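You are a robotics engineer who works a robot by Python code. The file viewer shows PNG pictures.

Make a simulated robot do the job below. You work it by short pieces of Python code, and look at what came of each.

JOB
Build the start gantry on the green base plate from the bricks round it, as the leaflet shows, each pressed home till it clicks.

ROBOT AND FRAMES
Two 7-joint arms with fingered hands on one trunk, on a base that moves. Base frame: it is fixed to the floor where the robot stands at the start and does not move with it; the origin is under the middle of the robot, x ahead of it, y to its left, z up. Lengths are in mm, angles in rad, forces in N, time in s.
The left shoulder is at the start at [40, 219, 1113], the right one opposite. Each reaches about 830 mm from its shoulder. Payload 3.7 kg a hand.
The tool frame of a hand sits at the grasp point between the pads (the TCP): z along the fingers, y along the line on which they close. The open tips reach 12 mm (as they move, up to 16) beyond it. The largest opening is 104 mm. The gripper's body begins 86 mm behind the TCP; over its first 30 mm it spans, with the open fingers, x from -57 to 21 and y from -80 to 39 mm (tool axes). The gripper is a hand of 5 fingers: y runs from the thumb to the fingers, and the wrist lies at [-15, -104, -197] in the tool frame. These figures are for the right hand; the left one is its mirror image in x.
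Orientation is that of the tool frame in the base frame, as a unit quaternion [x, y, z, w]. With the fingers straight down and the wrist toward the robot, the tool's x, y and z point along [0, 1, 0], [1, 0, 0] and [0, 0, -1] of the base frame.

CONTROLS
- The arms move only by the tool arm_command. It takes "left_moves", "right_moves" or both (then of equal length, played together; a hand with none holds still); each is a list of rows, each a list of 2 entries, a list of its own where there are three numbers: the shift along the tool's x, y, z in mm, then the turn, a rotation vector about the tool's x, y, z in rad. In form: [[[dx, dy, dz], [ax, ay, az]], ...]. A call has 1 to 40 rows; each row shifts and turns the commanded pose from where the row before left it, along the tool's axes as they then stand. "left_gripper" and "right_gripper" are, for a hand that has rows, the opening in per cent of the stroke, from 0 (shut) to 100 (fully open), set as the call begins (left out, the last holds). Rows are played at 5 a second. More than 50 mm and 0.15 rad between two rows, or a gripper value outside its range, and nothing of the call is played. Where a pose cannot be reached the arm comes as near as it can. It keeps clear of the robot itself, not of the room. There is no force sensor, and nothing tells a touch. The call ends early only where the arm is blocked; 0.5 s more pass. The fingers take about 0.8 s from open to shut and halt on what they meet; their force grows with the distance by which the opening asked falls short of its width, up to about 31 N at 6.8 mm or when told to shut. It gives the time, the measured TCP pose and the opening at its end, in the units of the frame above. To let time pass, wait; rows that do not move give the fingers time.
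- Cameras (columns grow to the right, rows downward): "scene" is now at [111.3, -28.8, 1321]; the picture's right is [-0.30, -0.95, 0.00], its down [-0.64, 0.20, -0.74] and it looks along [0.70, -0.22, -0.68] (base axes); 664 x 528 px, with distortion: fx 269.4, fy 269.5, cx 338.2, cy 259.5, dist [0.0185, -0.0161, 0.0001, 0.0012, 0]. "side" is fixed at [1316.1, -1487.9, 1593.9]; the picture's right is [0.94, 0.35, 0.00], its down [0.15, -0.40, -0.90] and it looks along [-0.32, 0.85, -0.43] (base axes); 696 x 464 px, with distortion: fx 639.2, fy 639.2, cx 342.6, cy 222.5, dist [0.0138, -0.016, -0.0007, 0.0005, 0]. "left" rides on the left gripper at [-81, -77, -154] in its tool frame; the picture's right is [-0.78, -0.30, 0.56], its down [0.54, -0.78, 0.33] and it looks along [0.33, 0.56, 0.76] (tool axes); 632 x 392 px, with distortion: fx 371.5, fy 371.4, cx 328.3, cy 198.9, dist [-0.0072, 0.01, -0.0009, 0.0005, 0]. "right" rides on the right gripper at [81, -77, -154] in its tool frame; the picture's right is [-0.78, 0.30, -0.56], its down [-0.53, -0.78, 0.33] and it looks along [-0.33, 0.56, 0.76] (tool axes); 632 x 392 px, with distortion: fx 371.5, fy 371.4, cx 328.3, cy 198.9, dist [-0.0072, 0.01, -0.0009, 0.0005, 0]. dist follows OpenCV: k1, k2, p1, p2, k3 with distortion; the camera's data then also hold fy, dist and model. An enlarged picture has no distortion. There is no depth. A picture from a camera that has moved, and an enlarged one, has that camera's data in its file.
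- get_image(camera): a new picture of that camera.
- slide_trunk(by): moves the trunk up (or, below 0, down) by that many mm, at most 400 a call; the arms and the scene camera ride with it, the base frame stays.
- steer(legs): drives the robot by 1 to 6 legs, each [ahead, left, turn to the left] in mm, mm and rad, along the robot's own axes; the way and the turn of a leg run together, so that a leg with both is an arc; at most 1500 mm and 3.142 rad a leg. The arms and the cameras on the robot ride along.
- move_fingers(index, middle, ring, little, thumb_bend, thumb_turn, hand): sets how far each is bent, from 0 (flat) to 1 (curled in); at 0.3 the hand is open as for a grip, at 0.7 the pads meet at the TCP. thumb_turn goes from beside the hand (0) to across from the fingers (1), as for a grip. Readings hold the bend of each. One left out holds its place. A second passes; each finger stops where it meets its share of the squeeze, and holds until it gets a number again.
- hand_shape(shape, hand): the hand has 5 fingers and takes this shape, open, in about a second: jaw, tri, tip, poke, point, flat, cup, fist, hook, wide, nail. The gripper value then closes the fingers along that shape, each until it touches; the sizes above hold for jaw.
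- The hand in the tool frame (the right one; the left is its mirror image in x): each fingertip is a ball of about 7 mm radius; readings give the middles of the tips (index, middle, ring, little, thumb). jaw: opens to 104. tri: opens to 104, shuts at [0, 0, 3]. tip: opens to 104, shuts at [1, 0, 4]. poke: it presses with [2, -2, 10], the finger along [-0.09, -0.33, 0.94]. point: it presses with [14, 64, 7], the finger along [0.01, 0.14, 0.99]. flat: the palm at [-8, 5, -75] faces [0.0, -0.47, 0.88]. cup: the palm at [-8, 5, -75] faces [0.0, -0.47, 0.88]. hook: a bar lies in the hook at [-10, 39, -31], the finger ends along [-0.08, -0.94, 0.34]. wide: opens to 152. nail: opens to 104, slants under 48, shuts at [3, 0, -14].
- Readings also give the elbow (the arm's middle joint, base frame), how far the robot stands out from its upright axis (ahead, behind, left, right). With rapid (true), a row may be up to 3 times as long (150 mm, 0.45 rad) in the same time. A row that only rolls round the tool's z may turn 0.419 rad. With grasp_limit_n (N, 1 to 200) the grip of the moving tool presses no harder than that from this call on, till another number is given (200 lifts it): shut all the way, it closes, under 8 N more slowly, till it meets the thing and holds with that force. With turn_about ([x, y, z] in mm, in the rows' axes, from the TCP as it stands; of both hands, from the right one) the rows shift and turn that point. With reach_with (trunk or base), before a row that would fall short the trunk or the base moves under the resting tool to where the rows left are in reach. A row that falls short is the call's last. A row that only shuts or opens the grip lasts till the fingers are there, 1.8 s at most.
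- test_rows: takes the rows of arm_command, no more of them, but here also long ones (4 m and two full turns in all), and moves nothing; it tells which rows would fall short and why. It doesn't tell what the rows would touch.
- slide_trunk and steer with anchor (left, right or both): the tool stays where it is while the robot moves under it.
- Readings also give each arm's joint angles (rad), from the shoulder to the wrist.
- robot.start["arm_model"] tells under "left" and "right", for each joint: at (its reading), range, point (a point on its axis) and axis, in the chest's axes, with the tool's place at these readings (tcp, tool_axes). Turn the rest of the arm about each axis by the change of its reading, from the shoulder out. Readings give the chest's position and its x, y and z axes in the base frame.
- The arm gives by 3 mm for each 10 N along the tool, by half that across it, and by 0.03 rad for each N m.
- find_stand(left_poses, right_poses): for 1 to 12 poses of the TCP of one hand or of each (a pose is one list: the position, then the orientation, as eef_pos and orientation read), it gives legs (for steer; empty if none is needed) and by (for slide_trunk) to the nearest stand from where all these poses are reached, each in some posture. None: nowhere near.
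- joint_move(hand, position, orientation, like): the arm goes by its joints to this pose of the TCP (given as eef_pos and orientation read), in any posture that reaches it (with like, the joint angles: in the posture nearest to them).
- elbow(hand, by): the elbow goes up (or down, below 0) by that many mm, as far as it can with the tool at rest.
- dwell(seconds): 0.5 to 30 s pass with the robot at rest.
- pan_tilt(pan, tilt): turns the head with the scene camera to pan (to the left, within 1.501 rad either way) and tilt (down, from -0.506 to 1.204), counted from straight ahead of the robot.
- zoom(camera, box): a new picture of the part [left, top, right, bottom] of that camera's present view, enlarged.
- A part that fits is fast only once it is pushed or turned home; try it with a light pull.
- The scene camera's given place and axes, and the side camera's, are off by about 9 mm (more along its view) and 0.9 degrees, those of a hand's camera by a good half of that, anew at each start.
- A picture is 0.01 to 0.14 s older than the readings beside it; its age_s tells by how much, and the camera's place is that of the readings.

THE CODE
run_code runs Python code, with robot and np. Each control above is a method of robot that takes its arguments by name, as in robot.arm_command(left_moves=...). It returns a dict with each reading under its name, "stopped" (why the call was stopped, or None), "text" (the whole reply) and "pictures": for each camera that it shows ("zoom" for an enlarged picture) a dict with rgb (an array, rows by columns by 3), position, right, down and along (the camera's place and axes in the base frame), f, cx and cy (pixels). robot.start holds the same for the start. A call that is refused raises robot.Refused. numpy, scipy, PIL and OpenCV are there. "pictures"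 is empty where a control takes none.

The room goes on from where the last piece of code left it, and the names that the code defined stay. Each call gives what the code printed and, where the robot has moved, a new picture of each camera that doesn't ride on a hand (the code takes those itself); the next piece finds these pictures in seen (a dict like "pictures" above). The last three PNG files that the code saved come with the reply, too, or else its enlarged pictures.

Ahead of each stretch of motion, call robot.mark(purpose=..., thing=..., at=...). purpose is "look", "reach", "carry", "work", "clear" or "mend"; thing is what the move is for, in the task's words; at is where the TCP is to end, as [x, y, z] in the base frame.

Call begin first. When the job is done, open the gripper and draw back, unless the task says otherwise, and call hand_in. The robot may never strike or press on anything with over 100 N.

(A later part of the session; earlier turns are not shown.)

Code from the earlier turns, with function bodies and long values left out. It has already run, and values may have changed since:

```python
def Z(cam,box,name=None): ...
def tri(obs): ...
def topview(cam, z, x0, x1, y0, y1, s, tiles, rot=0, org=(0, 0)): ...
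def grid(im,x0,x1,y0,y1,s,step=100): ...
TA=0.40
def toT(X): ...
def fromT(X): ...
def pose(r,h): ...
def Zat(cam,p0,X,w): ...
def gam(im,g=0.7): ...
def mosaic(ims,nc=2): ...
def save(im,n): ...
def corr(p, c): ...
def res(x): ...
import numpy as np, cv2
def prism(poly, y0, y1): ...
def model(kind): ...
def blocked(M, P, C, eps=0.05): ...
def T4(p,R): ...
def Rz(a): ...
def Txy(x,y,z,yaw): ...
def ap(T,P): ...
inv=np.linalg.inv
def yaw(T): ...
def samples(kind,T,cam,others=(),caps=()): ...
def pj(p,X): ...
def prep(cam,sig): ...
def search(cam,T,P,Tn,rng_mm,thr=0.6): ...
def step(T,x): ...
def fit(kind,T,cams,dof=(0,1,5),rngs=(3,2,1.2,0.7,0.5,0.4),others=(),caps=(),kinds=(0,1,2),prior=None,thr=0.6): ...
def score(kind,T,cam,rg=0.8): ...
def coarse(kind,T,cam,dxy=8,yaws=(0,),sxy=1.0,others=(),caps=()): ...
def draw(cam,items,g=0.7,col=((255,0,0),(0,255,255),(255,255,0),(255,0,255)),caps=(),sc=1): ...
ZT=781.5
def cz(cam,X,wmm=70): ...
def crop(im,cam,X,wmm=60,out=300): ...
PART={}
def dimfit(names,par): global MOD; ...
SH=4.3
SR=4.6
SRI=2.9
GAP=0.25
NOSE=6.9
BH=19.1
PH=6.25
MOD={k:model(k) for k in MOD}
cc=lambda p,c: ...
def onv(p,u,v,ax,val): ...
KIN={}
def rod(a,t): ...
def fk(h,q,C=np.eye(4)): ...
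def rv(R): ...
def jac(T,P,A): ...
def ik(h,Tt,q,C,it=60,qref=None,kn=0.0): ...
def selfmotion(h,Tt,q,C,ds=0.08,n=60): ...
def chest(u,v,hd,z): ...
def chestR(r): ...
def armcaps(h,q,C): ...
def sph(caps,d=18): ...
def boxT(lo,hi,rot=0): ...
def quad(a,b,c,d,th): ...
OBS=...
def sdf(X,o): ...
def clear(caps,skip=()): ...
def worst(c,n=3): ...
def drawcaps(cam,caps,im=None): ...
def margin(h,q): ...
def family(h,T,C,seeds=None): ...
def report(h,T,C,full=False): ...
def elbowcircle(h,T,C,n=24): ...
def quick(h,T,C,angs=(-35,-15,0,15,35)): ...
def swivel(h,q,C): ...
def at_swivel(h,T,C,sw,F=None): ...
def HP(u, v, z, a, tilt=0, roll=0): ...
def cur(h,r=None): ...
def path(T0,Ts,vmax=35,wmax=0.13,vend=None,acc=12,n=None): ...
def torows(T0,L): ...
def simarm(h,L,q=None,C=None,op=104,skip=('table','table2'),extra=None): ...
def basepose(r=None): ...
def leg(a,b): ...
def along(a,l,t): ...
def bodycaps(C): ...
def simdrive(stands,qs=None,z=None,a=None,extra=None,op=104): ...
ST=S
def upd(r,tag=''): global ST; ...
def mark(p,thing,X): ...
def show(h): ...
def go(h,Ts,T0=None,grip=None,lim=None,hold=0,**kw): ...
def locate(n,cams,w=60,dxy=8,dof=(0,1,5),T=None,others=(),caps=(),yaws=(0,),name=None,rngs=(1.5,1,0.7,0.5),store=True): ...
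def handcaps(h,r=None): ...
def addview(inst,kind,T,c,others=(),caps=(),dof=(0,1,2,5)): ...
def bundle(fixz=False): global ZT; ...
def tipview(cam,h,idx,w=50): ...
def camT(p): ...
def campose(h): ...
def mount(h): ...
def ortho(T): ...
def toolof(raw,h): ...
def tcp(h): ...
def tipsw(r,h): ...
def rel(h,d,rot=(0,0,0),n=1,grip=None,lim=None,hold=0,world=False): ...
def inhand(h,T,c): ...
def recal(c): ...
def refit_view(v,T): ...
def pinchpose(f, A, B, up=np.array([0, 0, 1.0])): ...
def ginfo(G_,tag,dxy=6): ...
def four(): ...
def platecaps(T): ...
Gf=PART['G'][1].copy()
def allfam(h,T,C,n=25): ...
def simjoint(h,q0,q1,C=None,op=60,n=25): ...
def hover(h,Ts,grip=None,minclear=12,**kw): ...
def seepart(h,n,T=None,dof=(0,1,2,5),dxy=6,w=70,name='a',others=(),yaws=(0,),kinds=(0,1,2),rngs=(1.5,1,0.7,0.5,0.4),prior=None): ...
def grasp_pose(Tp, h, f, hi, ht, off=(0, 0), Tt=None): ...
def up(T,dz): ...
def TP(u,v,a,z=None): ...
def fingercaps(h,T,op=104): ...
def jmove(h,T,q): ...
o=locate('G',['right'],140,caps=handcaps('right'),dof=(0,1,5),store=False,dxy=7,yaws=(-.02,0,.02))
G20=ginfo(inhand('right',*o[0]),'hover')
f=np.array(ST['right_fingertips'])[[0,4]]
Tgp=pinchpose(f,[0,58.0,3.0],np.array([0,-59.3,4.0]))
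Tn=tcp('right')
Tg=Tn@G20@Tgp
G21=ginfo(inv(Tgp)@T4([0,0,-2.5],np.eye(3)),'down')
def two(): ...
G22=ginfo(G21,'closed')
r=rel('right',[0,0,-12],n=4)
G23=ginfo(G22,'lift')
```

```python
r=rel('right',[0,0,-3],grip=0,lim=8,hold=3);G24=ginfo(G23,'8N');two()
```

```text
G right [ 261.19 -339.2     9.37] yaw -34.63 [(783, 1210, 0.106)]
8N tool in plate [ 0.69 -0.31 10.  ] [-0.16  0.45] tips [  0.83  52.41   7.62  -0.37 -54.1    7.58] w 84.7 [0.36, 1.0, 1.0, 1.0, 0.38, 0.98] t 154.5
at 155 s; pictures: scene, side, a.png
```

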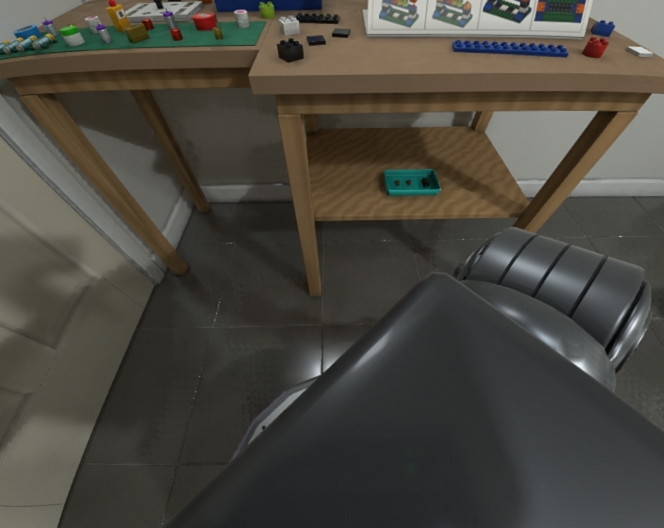

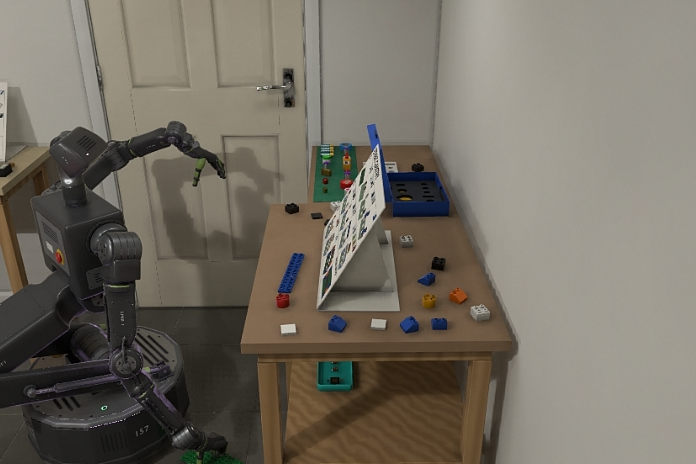

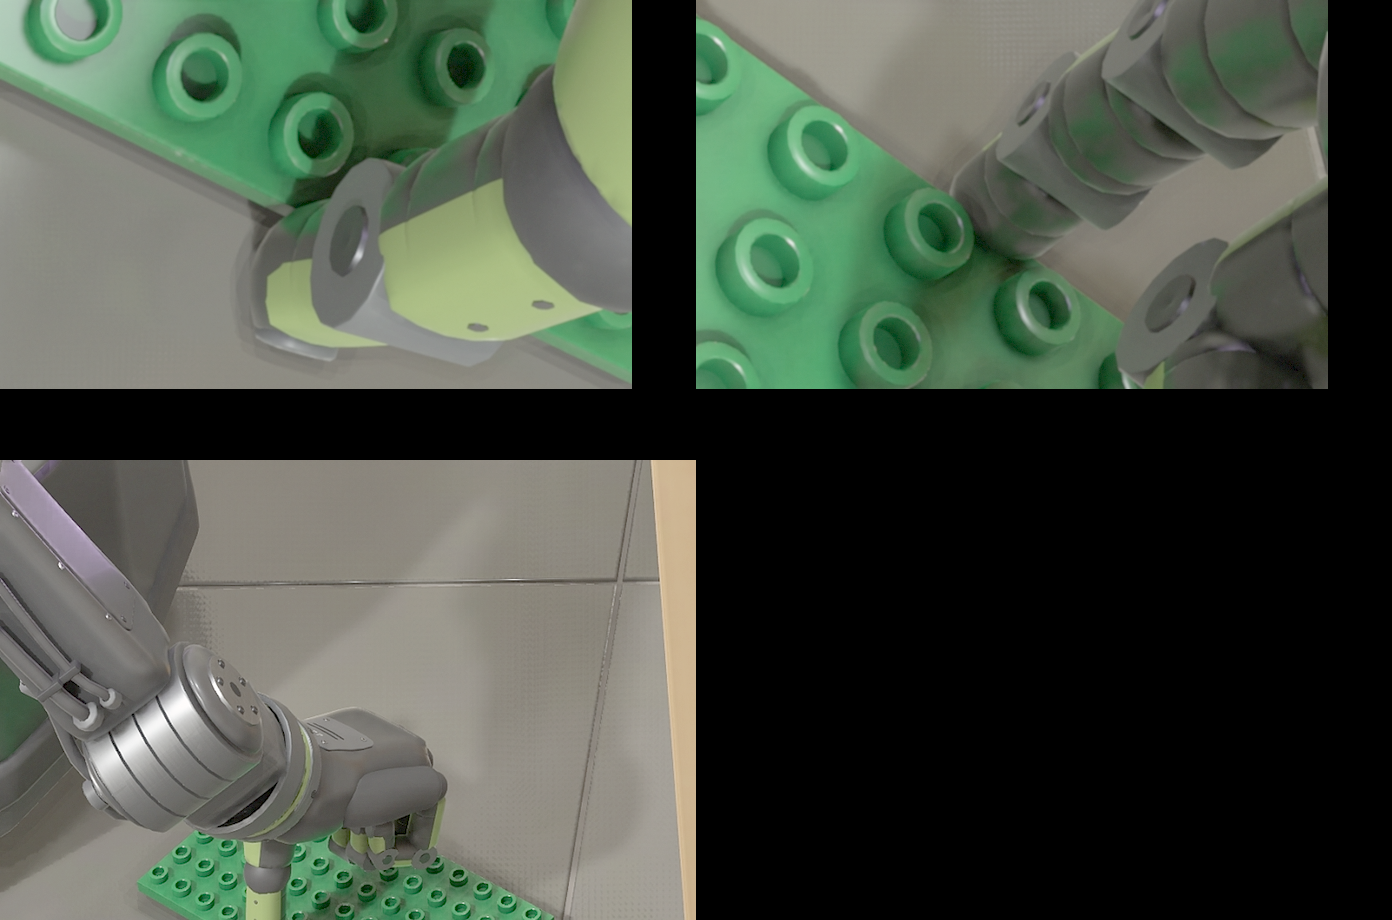

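```python
C=chestR(ST);Chi=C.copy();Chi[2,3]=1227;dz=1227-C[2,3];Tn=tcp('right');a0=55.5
w0=[HP(268,-341,60,a0)]
s0=simarm('right',path(Tn,w0,vmax=10),skip=('floorplate',));print(s0)
wA=[HP(295,-330,660,a0),HP(318,-318,790,a0),HP(345,-305,838,a0),HP(430,-275,842,a0),HP(515,-248,822,a0-4)]
L=path(up(w0[-1],dz),wA,vmax=18,acc=4);s1=simarm('right',L,s0['q'],Chi,skip=('floorplate',),extra=platecaps);print(len(L),s1)
q=s0['q']
for T in L[::2]:
    q,e=ik('right',T,q,Chi,30);print(toT(T[:3,3]),q)
wB=[HP(523,-246,815,10),HP(523,-245,803,0),HP(523,-245,790,0)]
L=path(wA[-1],wB,vmax=14,wmax=0.07,acc=4);s2=simarm('right',L,s1['q'],Chi,extra=platecaps);print(len(L),s2)
```

```text
{'q': array([-0.44,  0.25,  0.36,  1.01,  1.6 , -0.59, -1.78]), 'err': np.float64(0.0), 'margin': np.float64(0.62), 'sw': -20, 'worst': [(228, 'shelf', 'wr', 4), (269, 'legFL', 'fing', 4), (309, 'table', 'sh', 0)]}
33 {'q': array([-0.17,  0.84,  0.24,  1.62,  1.08, -1.  , -0.38]), 'err': np.float64(0.0), 'margin': np.float64(0.28), 'sw': -32, 'worst': [(20, 'leaf', 'plate', 32), (26, 'table', 'plate', 17), (89, 'legFL', 'plate', 32)]}
[ 268.77 -340.73  523.26] [-0.45  0.25  0.35  1.04  1.59 -0.59 -1.75]
[ 272.51 -339.36  542.12] [-0.51  0.28  0.33  1.16  1.53 -0.57 -1.62]
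[ 278.82 -336.94  574.37] [-0.6   0.32  0.3   1.33  1.44 -0.55 -1.41]
[ 285.44 -334.24  608.81] [-0.67  0.37  0.3   1.49  1.33 -0.56 -1.2 ]
[ 291.91 -331.42  643.27] [-0.73  0.4   0.33  1.63  1.23 -0.59 -1.03]
[ 298.   -328.56  677.79] [-0.78  0.42  0.37  1.76  1.16 -0.64 -0.9 ]
[ 303.01 -325.97  712.51] [-0.83  0.44  0.43  1.88  1.12 -0.7  -0.79]
[ 308.29 -323.1   747.17] [-0.87  0.46  0.49  1.99  1.09 -0.77 -0.69]
[ 315.56 -319.25  781.36] [-0.89  0.49  0.56  2.08  1.09 -0.84 -0.6 ]
[ 326.58 -313.67  814.26] [-0.89  0.53  0.62  2.15  1.1  -0.92 -0.51]
[ 347.63 -303.87  838.36] [-0.84  0.6   0.65  2.17  1.11 -0.98 -0.43]
[ 380.5  -291.65  840.87] [-0.73  0.68  0.6   2.09  1.11 -1.   -0.39]
[ 413.82 -280.4   841.87] [-0.62  0.76  0.53  1.99  1.12 -1.01 -0.37]
[ 447.16 -269.31  840.94] [-0.49  0.83  0.45  1.89  1.13 -1.01 -0.37]
[ 479.94 -258.77  834.01] [-0.35  0.87  0.34  1.76  1.12 -0.99 -0.36]
[ 504.47 -251.18  825.92] [-0.23  0.87  0.25  1.66  1.11 -0.98 -0.36]
[ 515. -248.  822.] [-0.18  0.87  0.22  1.62  1.1  -0.97 -0.36]
17 {'q': array([-0.06,  0.5 ,  0.23,  1.72,  0.15, -1.21,  0.61]), 'err': np.float64(0.0), 'margin': np.float64(0.74), 'sw': -55, 'worst': [(20, 'leaf', 'plate', 0), (65, 'legFL', 'plate', 16), (139, 'supL', 'plate', 2)]}
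at 155 s; pictures: none, as the robot has not moved
```

```python
r=go('right',w0,T0=Tn,vmax=10,acc=4);G25=ginfo(G24,'60mm')
assert abs(G25[2,3]-G24[2,3])<0.3
r=upd(robot.slide_trunk(by=400));G26=ginfo(G25,'trunk')
assert abs(G26[2,3]-G24[2,3])<0.3
r=upd(robot.slide_trunk(by=58));G27=ginfo(G26,'trunk');show('right')
```

```text
G right [ 269.32 -338.96   50.87] yaw -34.42 [(781, 1186, 0.104)]
60mm tool in plate [ 0.44 -0.53 10.16] [-0.29  0.41] tips [  0.76  51.39   8.13  -0.69 -55.31   6.77] w 84.8 [0.36, 1.0, 1.0, 1.0, 0.38, 0.98] t 156.0
G right [ 269.06 -339.03  449.67] yaw -34.45 [(801, 1209, 0.1)]
trunk tool in plate [ 0.3  -0.57 10.16] [-0.43  0.25] tips [  0.67  51.34   7.99  -0.9  -55.36   6.93] w 84.9 [0.36, 1.0, 1.0, 1.0, 0.37, 0.98] t 161.6
G right [ 268.49 -338.57  507.  ] yaw -33.98 [(776, 1218, 0.1)]
trunk tool in plate [ 0.23 -0.71 10.1 ] [-0.55  0.36] tips [  0.76  51.3    7.42   0.43 -54.19   6.57] w 84.9 [0.36, 1.0, 1.0, 1.0, 0.37, 0.98] t 162.9
right tcp [ 270.98 -338.99  516.  ] ypr [55.72 -0.1   0.13] w 84.9 elbow [  39.46 -430.77  942.4 ] q [-0.44  0.26  0.35  1.01  1.63 -0.59 -1.8 ] chest [-103.31 -150.12   40.44] 1224.7 t 162.9
at 163 s; pictures: scene, side, 672_zoom.png, 676_zoom.png, 680_zoom.png
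```

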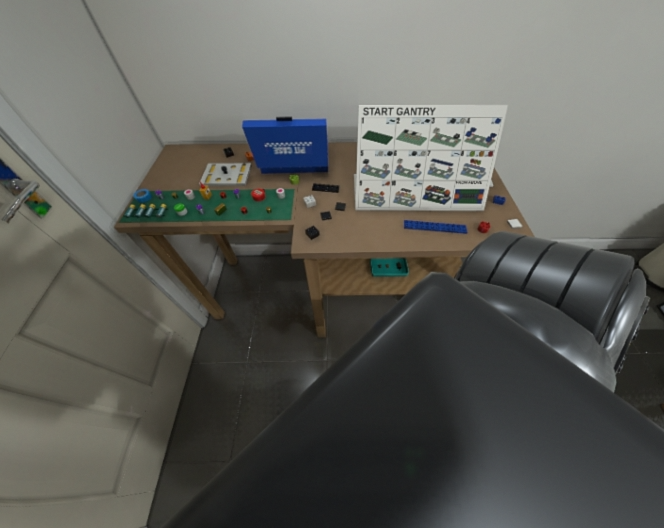

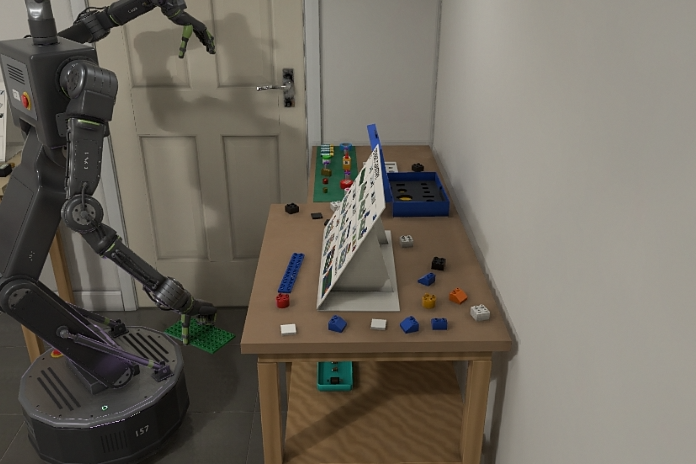

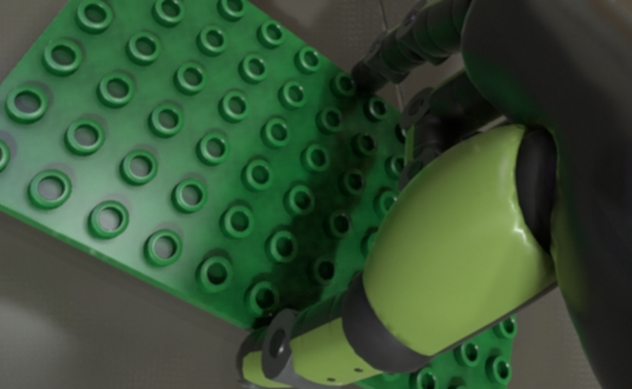

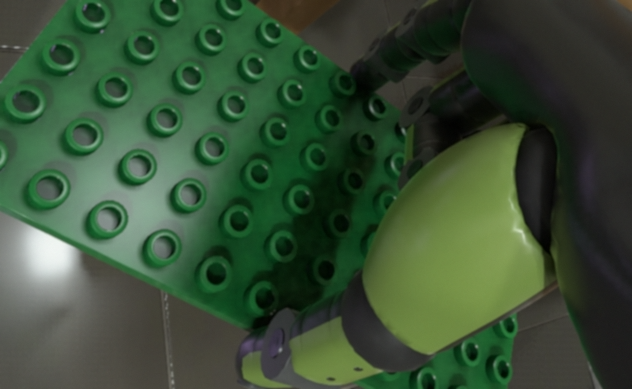

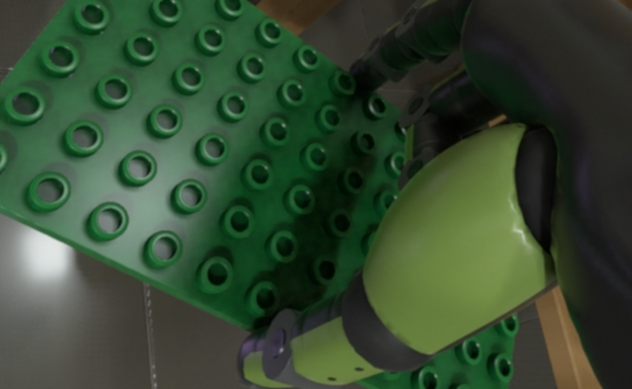

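```python
import inspect
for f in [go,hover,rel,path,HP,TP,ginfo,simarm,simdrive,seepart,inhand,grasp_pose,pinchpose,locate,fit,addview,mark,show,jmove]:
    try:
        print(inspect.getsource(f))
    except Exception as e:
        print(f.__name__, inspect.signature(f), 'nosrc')
show('right')
```

```text
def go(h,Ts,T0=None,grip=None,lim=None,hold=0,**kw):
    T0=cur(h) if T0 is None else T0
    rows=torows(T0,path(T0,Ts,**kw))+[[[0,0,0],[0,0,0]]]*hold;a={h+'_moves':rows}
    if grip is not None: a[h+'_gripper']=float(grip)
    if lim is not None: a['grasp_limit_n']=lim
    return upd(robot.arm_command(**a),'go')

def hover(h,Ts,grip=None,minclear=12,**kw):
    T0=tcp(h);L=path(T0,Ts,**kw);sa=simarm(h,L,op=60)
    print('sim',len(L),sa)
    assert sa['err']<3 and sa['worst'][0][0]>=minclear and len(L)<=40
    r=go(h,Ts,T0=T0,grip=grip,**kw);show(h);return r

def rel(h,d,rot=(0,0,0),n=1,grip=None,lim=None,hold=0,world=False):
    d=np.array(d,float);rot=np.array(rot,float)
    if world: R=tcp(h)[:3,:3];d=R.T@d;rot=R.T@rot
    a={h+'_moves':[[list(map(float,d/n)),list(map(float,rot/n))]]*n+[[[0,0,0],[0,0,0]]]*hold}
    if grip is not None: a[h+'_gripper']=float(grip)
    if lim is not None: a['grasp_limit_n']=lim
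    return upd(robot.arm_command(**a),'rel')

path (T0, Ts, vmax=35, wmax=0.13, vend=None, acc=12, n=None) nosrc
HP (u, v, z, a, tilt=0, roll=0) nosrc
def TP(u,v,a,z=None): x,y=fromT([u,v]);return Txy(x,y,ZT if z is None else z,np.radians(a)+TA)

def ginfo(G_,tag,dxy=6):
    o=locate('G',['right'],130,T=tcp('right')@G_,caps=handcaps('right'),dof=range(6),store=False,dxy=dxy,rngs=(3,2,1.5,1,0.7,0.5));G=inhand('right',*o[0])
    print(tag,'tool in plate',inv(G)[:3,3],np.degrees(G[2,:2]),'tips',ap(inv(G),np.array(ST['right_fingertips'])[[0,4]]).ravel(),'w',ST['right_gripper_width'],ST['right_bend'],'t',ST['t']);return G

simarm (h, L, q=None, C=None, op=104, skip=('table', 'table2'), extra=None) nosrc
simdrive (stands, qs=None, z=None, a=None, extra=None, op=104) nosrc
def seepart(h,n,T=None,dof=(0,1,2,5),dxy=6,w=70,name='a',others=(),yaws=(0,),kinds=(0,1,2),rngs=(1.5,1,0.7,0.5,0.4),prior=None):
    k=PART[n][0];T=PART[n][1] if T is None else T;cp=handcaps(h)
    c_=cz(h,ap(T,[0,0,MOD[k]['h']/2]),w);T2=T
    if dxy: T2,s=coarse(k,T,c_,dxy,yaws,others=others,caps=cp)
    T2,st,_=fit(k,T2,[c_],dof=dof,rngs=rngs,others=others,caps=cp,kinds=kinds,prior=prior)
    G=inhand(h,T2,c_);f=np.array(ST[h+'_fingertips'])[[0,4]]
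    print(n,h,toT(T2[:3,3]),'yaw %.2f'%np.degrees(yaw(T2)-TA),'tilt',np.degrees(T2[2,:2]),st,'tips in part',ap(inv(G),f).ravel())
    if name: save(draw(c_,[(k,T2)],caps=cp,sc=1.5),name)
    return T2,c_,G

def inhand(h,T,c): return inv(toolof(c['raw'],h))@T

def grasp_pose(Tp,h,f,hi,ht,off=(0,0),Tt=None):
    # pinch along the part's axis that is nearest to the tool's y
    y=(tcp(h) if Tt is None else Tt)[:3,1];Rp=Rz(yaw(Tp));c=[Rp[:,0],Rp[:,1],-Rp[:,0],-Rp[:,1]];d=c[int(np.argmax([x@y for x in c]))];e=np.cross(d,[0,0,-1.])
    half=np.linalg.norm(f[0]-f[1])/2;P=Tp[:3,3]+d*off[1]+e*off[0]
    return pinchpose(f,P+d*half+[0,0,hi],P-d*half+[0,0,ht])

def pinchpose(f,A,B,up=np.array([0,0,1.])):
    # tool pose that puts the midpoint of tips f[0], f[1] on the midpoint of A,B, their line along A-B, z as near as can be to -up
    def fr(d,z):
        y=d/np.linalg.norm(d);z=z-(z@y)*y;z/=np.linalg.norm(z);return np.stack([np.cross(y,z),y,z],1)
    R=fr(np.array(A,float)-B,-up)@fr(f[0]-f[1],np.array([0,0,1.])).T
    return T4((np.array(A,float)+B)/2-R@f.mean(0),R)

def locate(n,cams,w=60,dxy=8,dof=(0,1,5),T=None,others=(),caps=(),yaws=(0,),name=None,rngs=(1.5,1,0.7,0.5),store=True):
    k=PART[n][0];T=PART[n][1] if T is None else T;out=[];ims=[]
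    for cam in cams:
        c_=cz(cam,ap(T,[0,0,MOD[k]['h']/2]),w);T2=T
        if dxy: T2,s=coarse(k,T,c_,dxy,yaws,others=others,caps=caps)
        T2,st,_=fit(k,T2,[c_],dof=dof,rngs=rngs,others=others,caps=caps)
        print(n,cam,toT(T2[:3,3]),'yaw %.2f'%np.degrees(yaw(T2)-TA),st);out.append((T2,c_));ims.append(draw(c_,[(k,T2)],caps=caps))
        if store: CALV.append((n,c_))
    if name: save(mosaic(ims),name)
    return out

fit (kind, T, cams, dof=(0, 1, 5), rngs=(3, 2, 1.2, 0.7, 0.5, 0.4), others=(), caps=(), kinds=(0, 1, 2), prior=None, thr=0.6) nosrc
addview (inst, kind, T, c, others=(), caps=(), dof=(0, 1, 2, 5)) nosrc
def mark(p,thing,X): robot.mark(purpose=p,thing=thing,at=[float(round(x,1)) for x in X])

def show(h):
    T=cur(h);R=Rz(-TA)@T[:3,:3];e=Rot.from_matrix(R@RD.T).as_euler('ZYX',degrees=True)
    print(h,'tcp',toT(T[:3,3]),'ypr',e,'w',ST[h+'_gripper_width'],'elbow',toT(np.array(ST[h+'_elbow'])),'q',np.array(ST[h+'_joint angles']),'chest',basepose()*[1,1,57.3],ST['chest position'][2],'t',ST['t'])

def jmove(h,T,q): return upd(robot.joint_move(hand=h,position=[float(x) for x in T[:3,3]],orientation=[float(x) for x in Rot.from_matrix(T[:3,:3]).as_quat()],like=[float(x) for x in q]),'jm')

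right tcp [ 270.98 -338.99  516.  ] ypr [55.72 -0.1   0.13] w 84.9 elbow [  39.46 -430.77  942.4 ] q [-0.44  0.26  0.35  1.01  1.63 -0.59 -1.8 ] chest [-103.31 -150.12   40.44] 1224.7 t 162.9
at 163 s; pictures: none, as the robot has not moved
```

```python
wA=[HP(292,-331,660,55.5),HP(305,-324,805,55.5),HP(340,-308,840,55.5),HP(430,-275,842,55.5),HP(515,-248,822,51.5)]
L=path(tcp('right'),wA,vmax=18,acc=4)
print(len(L))
sa=simarm('right',L,op=90,skip=());print(sa)
for T in L[::3]:
    P=T@G27
    cs=np.array([toT(ap(P,[sx*96,sy*48,0])) for sx in(-1,1) for sy in(-1,1)])
    print(toT(T[:3,3]).round(0),'umax %.0f zmin %.0f'%(cs[:,0].max(),cs[:,2].min()))
G=ginfo(G27,'now')
```

```text
34
(T)
{'q': array([-0.2 ,  0.89,  0.22,  1.63,  1.11, -0.96, -0.35]), 'err': np.float64(0.0), 'margin': np.float64(0.18), 'sw': -28, 'worst': [(30, 'table', 'fing', 33), (75, 'leaf', 'fing', 33), (128, 'legFL', 'fing', 33)]}
[ 269. -339.  521.] umax 376 zmin 510
[ 276. -337.  555.] umax 382 zmin 544
[ 285. -334.  607.] umax 391 zmin 595
[ 292. -331.  659.] umax 398 zmin 647
[ 296. -329.  711.] umax 403 zmin 700
[ 299. -327.  764.] umax 406 zmin 752
[ 309. -322.  815.] umax 416 zmin 803
[ 348. -305.  840.] umax 455 zmin 829
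[ 398. -286.  842.] umax 504 zmin 830
[ 447. -269.  841.] umax 554 zmin 830
[ 494. -254.  829.] umax 600 zmin 818
[ 515. -248.  822.] umax 620 zmin 811
G right [ 268.5  -338.57  507.01] yaw -33.99 [(776, 1218, 0.1)]
now tool in plate [ 0.23 -0.71 10.09] [-0.58  0.34] tips [  0.76  51.3    7.4    0.43 -54.19   6.57] w 84.9 [0.36, 1.0, 1.0, 1.0, 0.37, 0.98] t 162.9
at 163 s; pictures: 685_zoom.png
```

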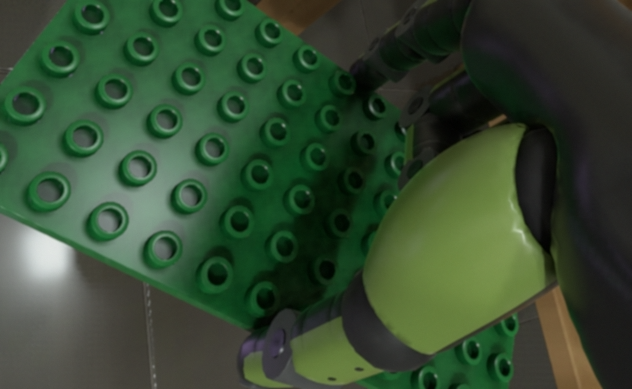

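```python
mark('carry','green base plate',TP(523,-245,0,790)[:3,3])
r=go('right',wA,T0=tcp('right'),vmax=18,acc=4);print(r['stopped']);show('right')
G=ginfo(G27,'over table')
```

```text
None
right tcp [ 516.34 -248.38  821.7 ] ypr [51.57  0.08 -0.24] w 85.2 elbow [ 204.51 -480.03 1012.5 ] q [-0.18  0.81  0.28  1.64  1.06 -1.04 -0.39] chest [-100.8  -152.38   40.45] 1224.9 t 170.8
G right [ 514.35 -246.34  812.29] yaw -38.97 [(805, 1208, 0.111)]
over table tool in plate [ 0.84 -1.12 10.29] [-0.21  0.35] tips [  0.64  50.9    7.61  -0.98 -53.82   7.28] w 85.2 [0.35, 1.0, 1.0, 1.0, 0.37, 0.97] t 170.8
at 171 s; pictures: scene, side, 690_zoom.png
```

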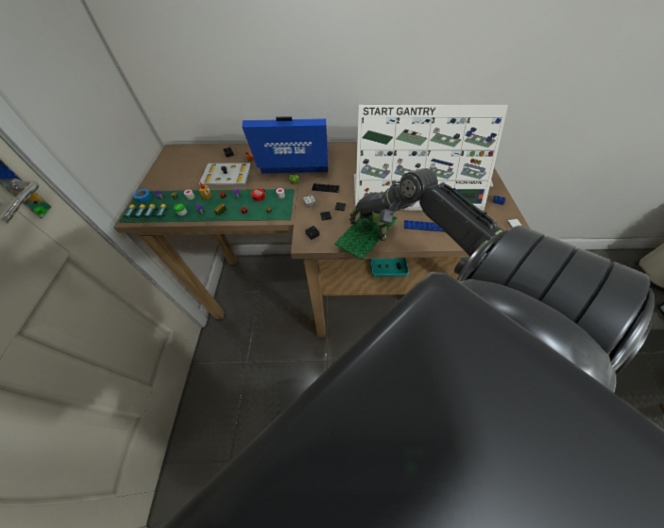

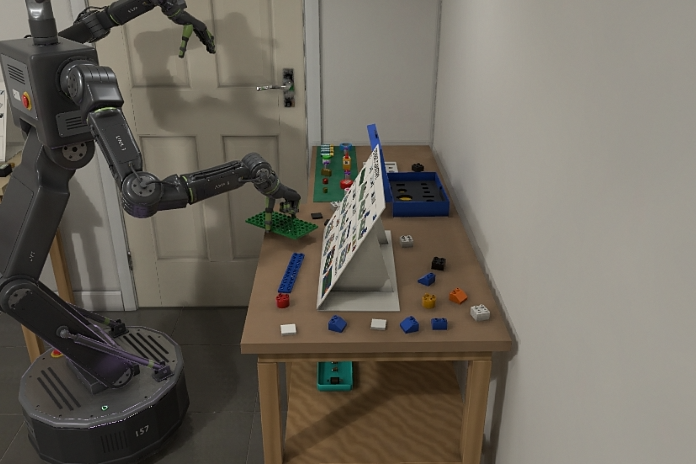

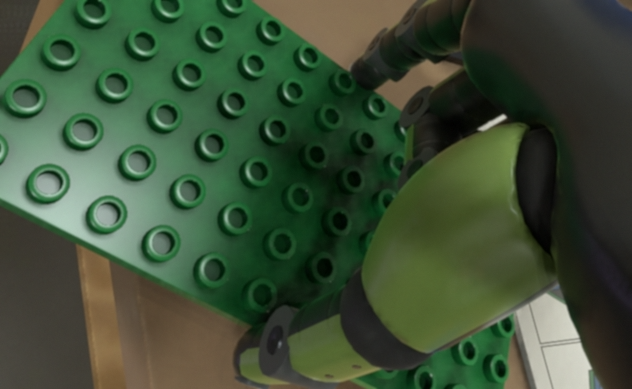

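```python
G27=G
wB=[HP(523,-246,812,12),HP(523,-245,802,0.5),HP(523,-245,790.3,0.5)]
L=path(tcp('right'),wB,vmax=14,wmax=0.07,acc=4);print(len(L),simarm('right',L,op=90))
for T in L[::2]:
    P=T@G27
    cs=np.array([toT(ap(P,[sx*96,sy*48,0])) for sx in(-1,1) for sy in(-1,1)])
    print(toT(T[:3,3]).round(0),'umax %.0f vmin %.0f vmax %.0f zmin %.1f'%(cs[:,0].max(),cs[:,1].min(),cs[:,1].max(),cs[:,2].min()))
```

```text
17 {'q': array([-0.06,  0.47,  0.26,  1.74,  0.14, -1.23,  0.56]), 'err': np.float64(0.0), 'margin': np.float64(0.73), 'sw': -57, 'worst': [(45, 'leaf', 'fing', 16), (128, 'legFL', 'fing', 0), (162, 'supL', 'fing', 3)]}
[ 515. -248.  823.] umax 619 vmin -345 vmax -148 zmin 811.1
[ 517. -248.  822.] umax 618 vmin -348 vmax -144 zmin 810.9
[ 519. -247.  821.] umax 615 vmin -352 vmax -141 zmin 809.9
[ 521. -247.  819.] umax 610 vmin -353 vmax -139 zmin 808.0
[ 522. -247.  816.] umax 603 vmin -353 vmax -139 zmin 805.4
[ 523. -246.  813.] umax 594 vmin -350 vmax -140 zmin 802.3
[ 523. -246.  810.] umax 583 vmin -345 vmax -144 zmin 798.9
[ 523. -245.  801.] umax 572 vmin -340 vmax -148 zmin 790.5
[ 523. -245.  790.] umax 572 vmin -340 vmax -148 zmin 779.4
at 171 s; pictures: none, as the robot has not moved
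```

```python
r=go('right',wB,T0=tcp('right'),vmax=14,wmax=0.07,acc=4);print(r['stopped']);show('right')
G=ginfo(G27,'down')
```

```text
None
right tcp [ 524.96 -245.95  790.7 ] ypr [0.5 0.  0. ] w 86.0 elbow [ 166.59 -404.61  946.  ] q [-0.06  0.47  0.27  1.74  0.15 -1.23  0.56] chest [-101.05 -151.94   40.44] 1224.9 t 174.6
G right [ 524.77 -245.26  781.48] yaw -89.66 [(759, 1195, 0.108)]
down tool in plate [ 0.46 -1.27 10.31] [-0.64  0.26] tips [  0.61  50.74   7.55  -0.16 -54.56   7.08] w 86.0 [0.35, 1.0, 1.0, 1.0, 0.37, 0.98] t 174.6
at 175 s; pictures: scene, side, 697_zoom.png
```

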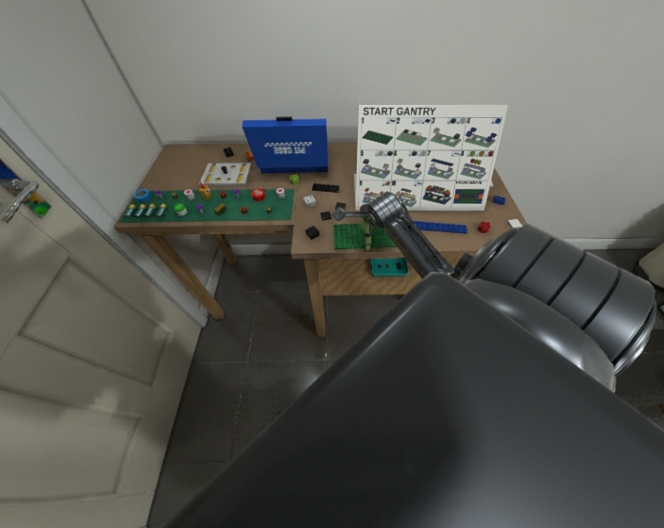

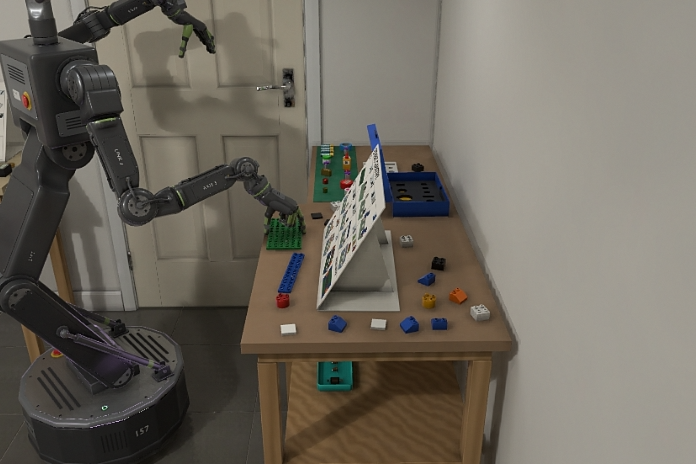

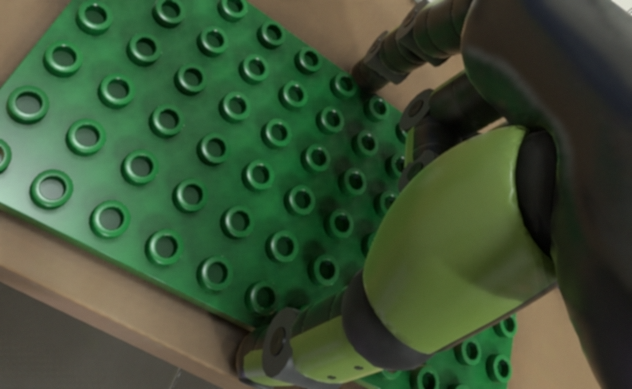

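```python
import types
import time
def vrot(a,t):
    a=np.asarray(a,float);K=np.array([[0,-a[2],a[1]],[a[2],0,-a[0]],[-a[1],a[0],0]]);t=np.asarray(t)[...,None,None]
    return np.eye(3)+np.sin(t)*K+(1-np.cos(t))*(K@K)
def vang(a,x,y):
    x=x-(x@a)[...,None]*a;y=y-(y@a)[...,None]*a
    return np.arctan2(np.cross(x,y)@a,(x*y).sum(-1))
def daven(R,a1,a2,a3):
    A=a1@a3-(a1@a2)*(a2@a3);B=a1@np.cross(a2,a3);Cc=np.einsum('i,nij,j->n',a1,R,a3)-(a1@a2)*(a2@a3)
    ph=np.arctan2(B,A);d=np.arccos(np.clip(Cc/np.hypot(A,B),-1,1));out=[]
    for s in(1,-1):
        t2=ph+s*d;R2=vrot(a2,t2);t1=vang(a1,R2@a3,R@a3);t3=vang(a3,np.einsum('nij,i->nj',R,a1),np.einsum('nij,i->nj',R2,a1));out.append(np.stack([t1,t2,t3],1))
    return out
wrap=lambda a:(a+np.pi)%(2*np.pi)-np.pi
SWS=np.radians(np.arange(-100,101,5.))
def fam(h,T,C,sws=SWS):
    K=KIN[h];p=K['p'];ax=K['ax']/np.linalg.norm(K['ax'],axis=1)[:,None];q0=K['q0'];lo,hi=K['rng'].T;s=1 if h=='right' else -1
    Tc=inv(C)@T;W=ap(Tc@inv(K['T']),p[5]);S=p[1];d=np.linalg.norm(W-S)
    t=np.linspace(lo[3],hi[3],120)-q0[3];Wr=vrot(ax[3],t)@(p[5]-p[3])+p[3];dd=np.linalg.norm(Wr-S,axis=1);i0=np.argmax(dd)
    if d>dd[i0] or d<dd[-1]: return None
    t4=np.interp(d,dd[i0:][::-1],t[i0:][::-1]);R4=vrot(ax[3],t4);w=R4@(p[5]-p[3])+p[3]-S;w/=np.linalg.norm(w);e0=p[3]-S;e0=e0-(e0@w)*w;e0/=np.linalg.norm(e0)
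    e=(W-S)/d;out=np.cross(e,[0,0,1])*s;out/=np.linalg.norm(out);upv=np.cross(out,e)*s
    E=np.cos(sws)[:,None]*out+np.sin(sws)[:,None]*upv
    Rs=np.stack([np.tile(e,(len(sws),1)),E,np.cross(e,E)],2)@np.stack([w,e0,np.cross(w,e0)],0)
    Rw=np.transpose(Rs@R4,(0,2,1))@(Tc[:3,:3]@K['T'][:3,:3].T)
    sh=daven(Rs,*ax[:3]);wr=daven(Rw,*ax[4:]);mid=(lo+hi)/2;Q=[]
    for a in sh:
        for b in wr:
            q=np.c_[a,np.full(len(sws),t4),b]+q0;Q.append(wrap(q-mid)+mid)
    Q=np.array(Q);M=np.minimum(Q-lo,hi-Q).min(2)
    El=ap(C,Rs@(p[3]-S)+S)
    return dict(Q=Q,M=M,S=ap(C,S),E=El,W=ap(C,W),d=d)
NEAR=('leaf','case','lid','wall','wallL','table','table2','supR','supL')
def famclear(F,obs=NEAR):
    t=np.linspace(0,1,9)[None,:,None];E=F['E'][:,None,:]
    X=np.concatenate([F['S']+t*(E-F['S']),E+t*(F['W']-E)],1);rr=np.r_[np.linspace(75,56,9),np.linspace(56,46,9)]
    return np.min([(sdf(X.reshape(-1,3),o).reshape(len(E),-1)-rr).min(1) for o in obs],0)
def score2(h,T,C,win=2):
    F=fam(h,T,C)
    if F is None: return -9,None
    c=famclear(F);sc=np.minimum(np.minimum(F['M']/0.3,c[None]/60),(600-F['d'])/25)
    sw=np.degrees(SWS);sc=np.minimum(sc,np.minimum((sw+80)/20,(70-sw)/20)[None])
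    sm=np.min([np.roll(sc,k,1) for k in range(-win,win+1)],0);b,i=np.unravel_index(np.argmax(sm),sm.shape)
    return sm[b,i],(F['Q'][b,i],sw[i],c[i],F['d'])
q=np.array(ST['right_joint angles']);C=chestR(ST);T=fk('right',q,C)[0]
t0=time.time();F=fam('right',T,C);print(time.time()-t0)
print(np.abs(F['Q']-q).max(2).min(),swivel('right',q,C))
t0=time.time();print(score2('right',T,C));print(time.time()-t0)
q=np.array(ST['left_joint angles']);T=fk('left',q,C)[0];F=fam('left',T,C);print(np.abs(F['Q']-q).max(2).min(),swivel('left',q,C),q)
print({k:(v if not isinstance(v,tuple) else '') for k,v in list(OBS.items())[:0]})
del OBS['floorplate']
def baseclear(u,v,hd,z=1200):
    c=clear(bodycaps(chest(u,v,np.radians(hd),z)));return min(x[0] for x in c.values())
for s in [(150,-430,0),(180,-430,0),(620,-1010,120),(250,-950,60)]: print(s,worst(clear(bodycaps(chest(s[0],s[1],np.radians(s[2]),1200)))))
```

```text
0.017595529556274414
0.03065342000739657 -57.040573605944
(np.float64(2.565002477359419), (array([-0.08,  1.  , -0.23,  1.74,  0.35, -1.08,  1.17]), np.float64(-14.999999999999998), np.float64(164.36165428090263), np.float64(423.4839142003516)))
0.008542060852050781
0.031676076210293 -11.501472192492121 [ 1.73  0.61 -1.25  1.68 -1.96  1.64 -2.15]
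{}
(150, -430, 0) [(163, 'legFR', 'base'), (173, 'shelf', 'base'), (225, 'legFL', 'base')]
(180, -430, 0) [(138, 'legFR', 'base'), (156, 'shelf', 'base'), (205, 'legFL', 'base')]
(620, -1010, 120) [(41, 'legFR', 'base'), (120, 'wall', 'knee'), (142, 'shelf', 'base')]
(250, -950, 60) [(57, 'legFR', 'base'), (166, 'shelf', 'base'), (176, 'tabS', 'knee')]
at 175 s; pictures: none, as the robot has not moved
```

```python
import os;print(os.cpu_count())
def puv(n): T=PART[n][1];return (*toT(T[:3,3])[:2],np.degrees(yaw(T)-TA))
PU,PV=524.8,-245.3
TASKS={}
for n in ['BTA','BTB','WTA','WTB','W1','W2','W3','K1','K2','K3']:
    u,v,a=puv(n);TASKS[n]=[(u,v,797,a+k*90) for k in range(4)]
for n in ['S1','S2','S3','S4','O1','O2','B12','K6']:
    u,v,a=puv(n);TASKS[n]=[(u,v,797,a+90),(u,v,797,a-90)]
for n in [k for k in PART if PART[k][0]=='round']:
    u,v,a=puv(n);TASKS[n]=[(u,v,797,a+k*90) for k in range(4)]
print(list(TASKS))
for nm,dv in(('pL',80),('pR',-80)):
    for a in(0,90,-90,180): TASKS['%s%d'%(nm,a)]=[(PU,PV+dv,830,a)]
stands=[]
for u in range(110,800,60):
    for v in range(-1270,330,60):
        if u>300 and -900<v<0: continue
        if baseclear(u,v,0 if v>-900 else 90)<20: continue
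        hs=range(-60,61,20) if v>-750 else range(0,161,20)
        for hd in hs:
            if baseclear(u,v,hd)>=35: stands.append((u,v,hd))
print(len(stands))
RES={}
def scan(names,z=1200,tmax=200):
    t0=time.time()
    for n in names:
        if n in RES: continue
        if time.time()-t0>tmax: print('more');break
        o={}
        for s in stands:
            C=chest(s[0],s[1],np.radians(s[2]),z)
            for h in('left','right'):
                S=toT(ap(C,KIN[h]['p'][1]))
                for (u,v,zz,a) in TASKS[n]:
                    if np.hypot(u-104*np.cos(np.radians(a))-S[0],v-104*np.sin(np.radians(a))-S[1])>590: continue
                    rb=Rz(-np.radians(s[2]))@np.array([u-s[0],v-s[1],0])
                    if rb[0]<60 or (rb[1]*(1 if h=='right' else -1))>rb[0]*0.8: continue
                    sc,inf=score2(h,HP(u,v,zz,a),C)
                    if sc>0.3: o[(s,h,round(float(wrap(np.radians(a))*57.3)))]=(sc,inf)
        RES[n]=o;print(n,len(o),round(time.time()-t0))
scan(list(TASKS),tmax=100)
```

```text
2
['BTA', 'BTB', 'WTA', 'WTB', 'W1', 'W2', 'W3', 'K1', 'K2', 'K3', 'S1', 'S2', 'S3', 'S4', 'O1', 'O2', 'B12', 'K6', 'lime', 'red', 'amber']
768
BTA 912 8
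BTB 889 18
WTA 2322 35
WTB 1186 47
W1 667 54
W2 209 59
W3 29 63
K1 1154 71
K2 76 75
K3 36 75
S1 571 84
S2 285 89
S3 193 94
S4 97 97
O1 154 99
O2 0 100
more
at 175 s; pictures: none, as the robot has not moved
```

```python
scan(list(TASKS),tmax=150)
for n in ['W2','W3','K2','K3','S2','S3','S4','O1','O2','amber','lime','WTB','K6']:
    for h in('left','right'):
        L=sorted([(-v[0],k) for k,v in RES[n].items() if k[1]==h])[:4]
        print(n,h,[(round(-a,1),k[0],k[2]) for a,k in L])
```

```text
B12 936 8
K6 279 10
lime 230 14
red 2290 30
amber 402 38
pL0 317 40
pL90 367 43
pL-90 292 45
pL180 272 47
pR0 429 50
pR90 517 54
pR-90 326 57
pR180 346 60
W2 left [(np.float64(1.0), (710, -1270, 0), 14), (np.float64(0.9), (650, -1270, 0), 14), (np.float64(0.9), (710, -1270, 20), 14), (np.float64(0.9), (710, -1210, 0), 14)]
W2 right [(np.float64(1.7), (290, -1030, 80), 14), (np.float64(1.7), (290, -1030, 100), 14), (np.float64(1.7), (290, -970, 60), 14), (np.float64(1.7), (290, -970, 80), 14)]
W3 left [(np.float64(0.6), (290, -310, -60), -174), (np.float64(0.5), (710, -1030, 0), -174), (np.float64(0.5), (290, -430, -60), -174), (np.float64(0.4), (290, -370, -60), -174)]
W3 right [(np.float64(1.2), (590, -1090, 140), 96), (np.float64(1.2), (530, -1030, 120), 96), (np.float64(1.0), (470, -1030, 120), 96), (np.float64(1.0), (590, -1030, 120), 96)]
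K2 left [(np.float64(0.5), (290, -310, -60), -111), (np.float64(0.5), (650, -1030, 0), -111), (np.float64(0.5), (710, -1030, 0), -111), (np.float64(0.4), (290, -370, -60), -111)]
K2 right [(np.float64(1.4), (470, -1090, 100), 69), (np.float64(1.4), (410, -1030, 100), 69), (np.float64(1.4), (470, -1090, 120), 69), (np.float64(1.4), (470, -1030, 120), 69)]
K3 left [(np.float64(1.4), (230, 110, -40), 27), (np.float64(1.4), (230, 110, -60), 27), (np.float64(1.4), (170, 110, -60), 27), (np.float64(1.4), (170, 50, -60), 27)]
K3 right [(np.float64(1.2), (230, 230, 60), -63), (np.float64(1.1), (350, 230, 60), -63), (np.float64(1.0), (290, 230, 60), -63), (np.float64(1.0), (290, 230, 40), -63)]
S2 left [(np.float64(1.7), (650, -1270, 60), 107), (np.float64(1.6), (350, -1270, 0), 107), (np.float64(1.6), (710, -1270, 60), 107), (np.float64(1.6), (590, -1270, 60), 107)]
S2 right [(np.float64(2.2), (350, -1270, 100), 107), (np.float64(2.2), (350, -1090, 80), 107), (np.float64(2.2), (170, -970, 80), 107), (np.float64(2.2), (170, -910, 80), 107)]
S3 left []
S3 right [(np.float64(0.6), (110, -1030, 100), -2), (np.float64(0.6), (290, -1030, 100), -2), (np.float64(0.6), (350, -1090, 100), -2), (np.float64(0.6), (350, -1030, 100), -2)]
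S4 left [(np.float64(0.6), (710, -970, 0), -131), (np.float64(0.6), (710, -1030, 0), -131), (np.float64(0.6), (290, -310, -60), -131), (np.float64(0.6), (710, -1150, 0), -131)]
S4 right [(np.float64(0.9), (590, -1090, 140), -131), (np.float64(0.9), (530, -1030, 120), -131), (np.float64(0.6), (590, -1090, 120), -131), (np.float64(0.5), (470, -1030, 120), -131)]
O1 left [(np.float64(0.8), (710, -1270, 0), 46), (np.float64(0.7), (710, -1210, 0), 46), (np.float64(0.7), (650, -1270, 0), 46), (np.float64(0.7), (710, -1270, 20), 46)]
O1 right [(np.float64(1.6), (530, -1270, 140), 46), (np.float64(1.6), (350, -1090, 80), 46), (np.float64(1.6), (350, -1090, 100), 46), (np.float64(1.6), (350, -1030, 80), 46)]
O2 left []
O2 right []
amber left [(np.float64(0.7), (710, -1270, 20), 62), (np.float64(0.7), (710, -1210, 0), 62), (np.float64(0.7), (710, -1150, 0), 62), (np.float64(0.7), (650, -1270, 0), 62)]
amber right [(np.float64(1.3), (470, -1090, 120), -118), (np.float64(1.2), (530, -1150, 120), -118), (np.float64(1.2), (350, -1090, 100), 62), (np.float64(1.2), (410, -1270, 100), 62)]
lime left [(np.float64(0.7), (110, -190, -60), 11), (np.float64(0.7), (170, -190, -60), 11), (np.float64(0.7), (110, -490, -40), 11), (np.float64(0.7), (110, -130, -60), 11)]
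lime right [(np.float64(0.6), (170, 110, 20), 11), (np.float64(0.6), (110, -10, 40), 11), (np.float64(0.6), (110, 50, 40), 11), (np.float64(0.6), (110, 110, 40), 11)]
WTB left [(np.float64(1.9), (650, -1270, 60), 80), (np.float64(1.9), (710, -1270, 80), 80), (np.float64(1.9), (530, -1210, 60), 80), (np.float64(1.9), (710, -1210, 60), 80)]
WTB right [(np.float64(1.9), (110, -670, 60), 80), (np.float64(1.9), (290, -1030, 60), 80), (np.float64(1.9), (110, -910, 60), 80), (np.float64(1.9), (110, -850, 60), 80)]
K6 left [(np.float64(1.3), (110, -370, 0), -10), (np.float64(1.3), (110, -310, 0), -10), (np.float64(1.3), (290, -430, 40), -10), (np.float64(1.3), (290, -370, 40), -10)]
K6 right [(np.float64(1.4), (170, 110, 40), -10), (np.float64(1.4), (110, 170, 0), -10), (np.float64(1.4), (230, 170, 0), -10), (np.float64(1.4), (110, -70, 0), -10)]
at 175 s; pictures: none, as the robot has not moved
```

```python
def best(n,s,h):
    L=[(v[0],k[2]) for k,v in RES[n].items() if k[0]==s and k[1]==h]
    return max(L) if L else (0,0)
IDX={}
for n in RES:
    for k,v in RES[n].items():
        IDX.setdefault((k[0],k[1]),{}).setdefault(n,[]).append((round(float(v[0]),1),k[2]))
g=lambda s,h,n:max(IDX.get((s,h),{}).get(n,[(0,0)]))[0]
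rows=[]
for s in stands:
    r_=min(g(s,'right',n) for n in('pL0','pR0'));l_=min(g(s,'left',n) for n in('pL0','pR0'))
    if r_>0.6:
        rr=[n for n in RES if g(s,'right',n)>0.6];ll=[n for n in RES if g(s,'left',n)>0.6]
        rows.append((len(set(x for x in rr+ll if x[0]!='p')),s,r_,l_,rr,ll))
for r_ in sorted(rows,key=lambda x:-x[0])[:22]: print(r_[:4],'R',' '.join(r_[4]),'| L',' '.join(r_[5]))
```

```text
(13, (230, -490, 40), 0.7, 1.5) R BTA BTB WTA WTB W1 W2 K1 S1 S2 O1 red amber pL0 pL90 pL180 pR0 pR90 pR-90 pR180 | L BTA BTB W1 K1 B12 pL0 pL90 pL-90 pL180 pR0 pR-90
(11, (170, -610, 60), 0.9, 1.5) R BTA BTB WTA WTB W2 K1 S1 S2 O1 red amber pL0 pL90 pR0 pR90 pR-90 pR180 | L pL0 pR0
(11, (170, -310, 0), 0.8, 0.6) R BTA BTB WTA WTB K1 S1 B12 red pL0 pL90 pR0 pR90 pR180 | L BTA BTB W1 K1 B12 K6 lime pL90 pL-90 pL180 pR0 pR-90 pR180
(10, (110, -310, 0), 0.9, 1.2) R WTA WTB B12 red pL0 pL90 pR0 pR90 pR-90 pR180 | L BTA BTB W1 K1 B12 K6 lime pL0 pL90 pL-90 pL180 pR0 pR-90 pR180
(10, (170, -550, 40), 0.8, 2.3) R BTB WTA WTB S1 S2 B12 red amber pL0 pL90 pR0 pR90 pR-90 pR180 | L BTA K1 B12 pL0 pL90 pR0 pR-90
(10, (170, -550, 60), 0.7, 1.3) R BTA BTB WTB W1 W2 K1 S1 S2 red amber pL0 pL90 pL180 pR0 pR90 pR-90 pR180 | L K1 pL0 pR0
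(10, (170, -430, 20), 0.7, 1.4) R BTA BTB WTA WTB S1 B12 red pL0 pL90 pR0 pR90 pR-90 pR180 | L BTA BTB W1 K1 B12 K6 pL0 pL90 pL-90 pL180 pR0 pR-90 pR180
(10, (170, -370, 20), 0.9, 1.4) R BTA BTB WTA WTB W1 K1 S1 B12 red pL0 pL90 pL180 pR0 pR90 pR-90 pR180 | L BTA BTB W1 K1 K6 pL0 pL90 pL-90 pL180 pR0 pR-90
(10, (170, -250, 0), 0.9, 0.9) R BTA BTB WTA WTB W1 K1 B12 red pL0 pL90 pL180 pR0 pR90 pR-90 pR180 | L BTA BTB W1 K1 K6 lime pL0 pL90 pL-90 pL180 pR0 pR-90 pR180
(10, (170, -190, 0), 0.7, 0.9) R BTA BTB WTA WTB W1 K1 B12 K6 red pL0 pL90 pL180 pR0 pR90 pR-90 pR180 | L BTA BTB W1 K1 K6 lime pL0 pL90 pL-90 pL180 pR0 pR-90
(10, (230, -250, -20), 0.7, 0) R BTB WTA WTB B12 red pL0 pL90 pR0 pR90 pR180 | L BTA BTB W1 K1 B12 K6 lime pL90 pL180 pR0 pR90 pR-90 pR180
(9, (110, -550, 60), 0.8, 0.7) R BTA BTB WTA WTB K1 S1 B12 red amber pL0 pL90 pR0 pR90 pR-90 pR180 | L pL0 pR0
(9, (110, -430, 20), 0.9, 2.2) R BTB WTA WTB S1 B12 red pL0 pL90 pR0 pR90 pR-90 pR180 | L BTA BTB W1 K1 B12 pL0 pL90 pL-90 pR0 pR-90
(9, (110, -430, 40), 0.9, 1.2) R BTA BTB WTA WTB W1 K1 S1 B12 red pL0 pL90 pL180 pR0 pR90 pR-90 pR180 | L BTA K1 pL0 pR0
(9, (110, -370, 20), 1.2, 1.8) R BTA BTB WTA WTB K1 S1 B12 red pL0 pL90 pR0 pR90 pR-90 pR180 | L BTA BTB W1 K1 pL0 pL90 pL-90 pR0 pR-90
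(9, (110, -370, 40), 0.7, 0.7) R BTA BTB WTA WTB W1 K1 S1 K6 red pL0 pL90 pL-90 pL180 pR0 pR90 pR-90 pR180 | L BTA K1 pL0 pL-90 pR0
(9, (110, -310, 20), 1.0, 1.2) R BTA BTB WTA WTB W1 K1 S1 B12 red pL0 pL90 pL180 pR0 pR90 pR-90 pR180 | L BTA BTB W1 K1 pL0 pL90 pL-90 pR0 pR-90
(9, (110, -250, 0), 1.4, 1.4) R BTA BTB WTA K1 B12 red pL0 pL90 pR0 pR90 pR-90 pR180 | L BTA BTB W1 K1 K6 lime pL0 pL90 pL-90 pL180 pR0 pR-90
(9, (110, -250, 20), 0.7, 0.6) R BTA BTB WTA WTB W1 K1 B12 K6 red pL0 pL90 pL-90 pL180 pR0 pR90 pR-90 pR180 | L BTA BTB W1 K1 pL0 pL-90 pR-90
(9, (110, -190, -20), 1.1, 1.0) R WTA K1 B12 red pL0 pL90 pR0 pR90 | L BTA BTB W1 K1 B12 K6 lime pL0 pL90 pL-90 pL180 pR0 pR-90 pR180
(9, (110, -190, 0), 1.3, 1.0) R BTA BTB WTA W1 K1 B12 red pL0 pL90 pL180 pR0 pR90 pR-90 pR180 | L BTA BTB W1 K1 K6 lime pL0 pL90 pL-90 pL180 pR0 pR-90
(9, (110, -130, -20), 1.7, 1.3) R BTA BTB WTA K1 B12 red pL0 pL90 pR0 pR90 pR-90 | L BTA BTB W1 K1 K6 lime pL0 pL90 pL-90 pL180 pR0 pR-90
at 175 s; pictures: none, as the robot has not moved
```

```python
mark('clear','green base plate',tcp('right')[:3,3])
upd(robot.hand_shape(shape='nail',hand='right'));show('right')
o=locate('G',['right'],130,T=tcp('right')@G,caps=handcaps('right'),dof=range(6),store=False,dxy=4,rngs=(3,2,1.5,1,0.7,0.5),name='a')
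Gn=inhand('right',*o[0]);print(inv(Gn)[:3,3],np.degrees(o[0][0][2,:2]),ap(inv(Gn),np.array(ST['right_fingertips'])[[0,4]]))
T=o[0][0];PART['G'][1]=Txy(T[0,3],T[1,3],ZT,yaw(T));print(puv('G'),puv('BTA'))
print(MOD['tile'].keys(),GAP,BH,PH,SH,SR,SRI,NOSE)
```

```text
right tcp [ 524.99 -245.63  790.4 ] ypr [0.5 0.  0. ] w 97.0 elbow [ 166.59 -404.61  946.  ] q [-0.06  0.47  0.27  1.74  0.15 -1.23  0.56] chest [-101.14 -151.91   40.44] 1224.9 t 175.5
G right [ 525.34 -245.42  779.94] yaw -88.73 [(774, 1210, 0.109)]
[-0.1  -1.84 11.58] [ 0.1  -0.08] [[  0.29  55.96   8.47]
 [ -2.02 -60.52   9.49]]
(np.float64(525.337626281164), np.float64(-245.41616835944674), np.float64(-88.72531821490027)) (np.float64(616.5159946328044), np.float64(-125.96723237377547), np.float64(10.010660402875635))
dict_keys(['kind', 'P', 'T', 'K', 'pl', 'cyl', 'h', 'st', 'V']) 0.25 19.1 6.25 4.3 4.6 2.9 6.9
at 177 s; pictures: scene, side, a.png
```

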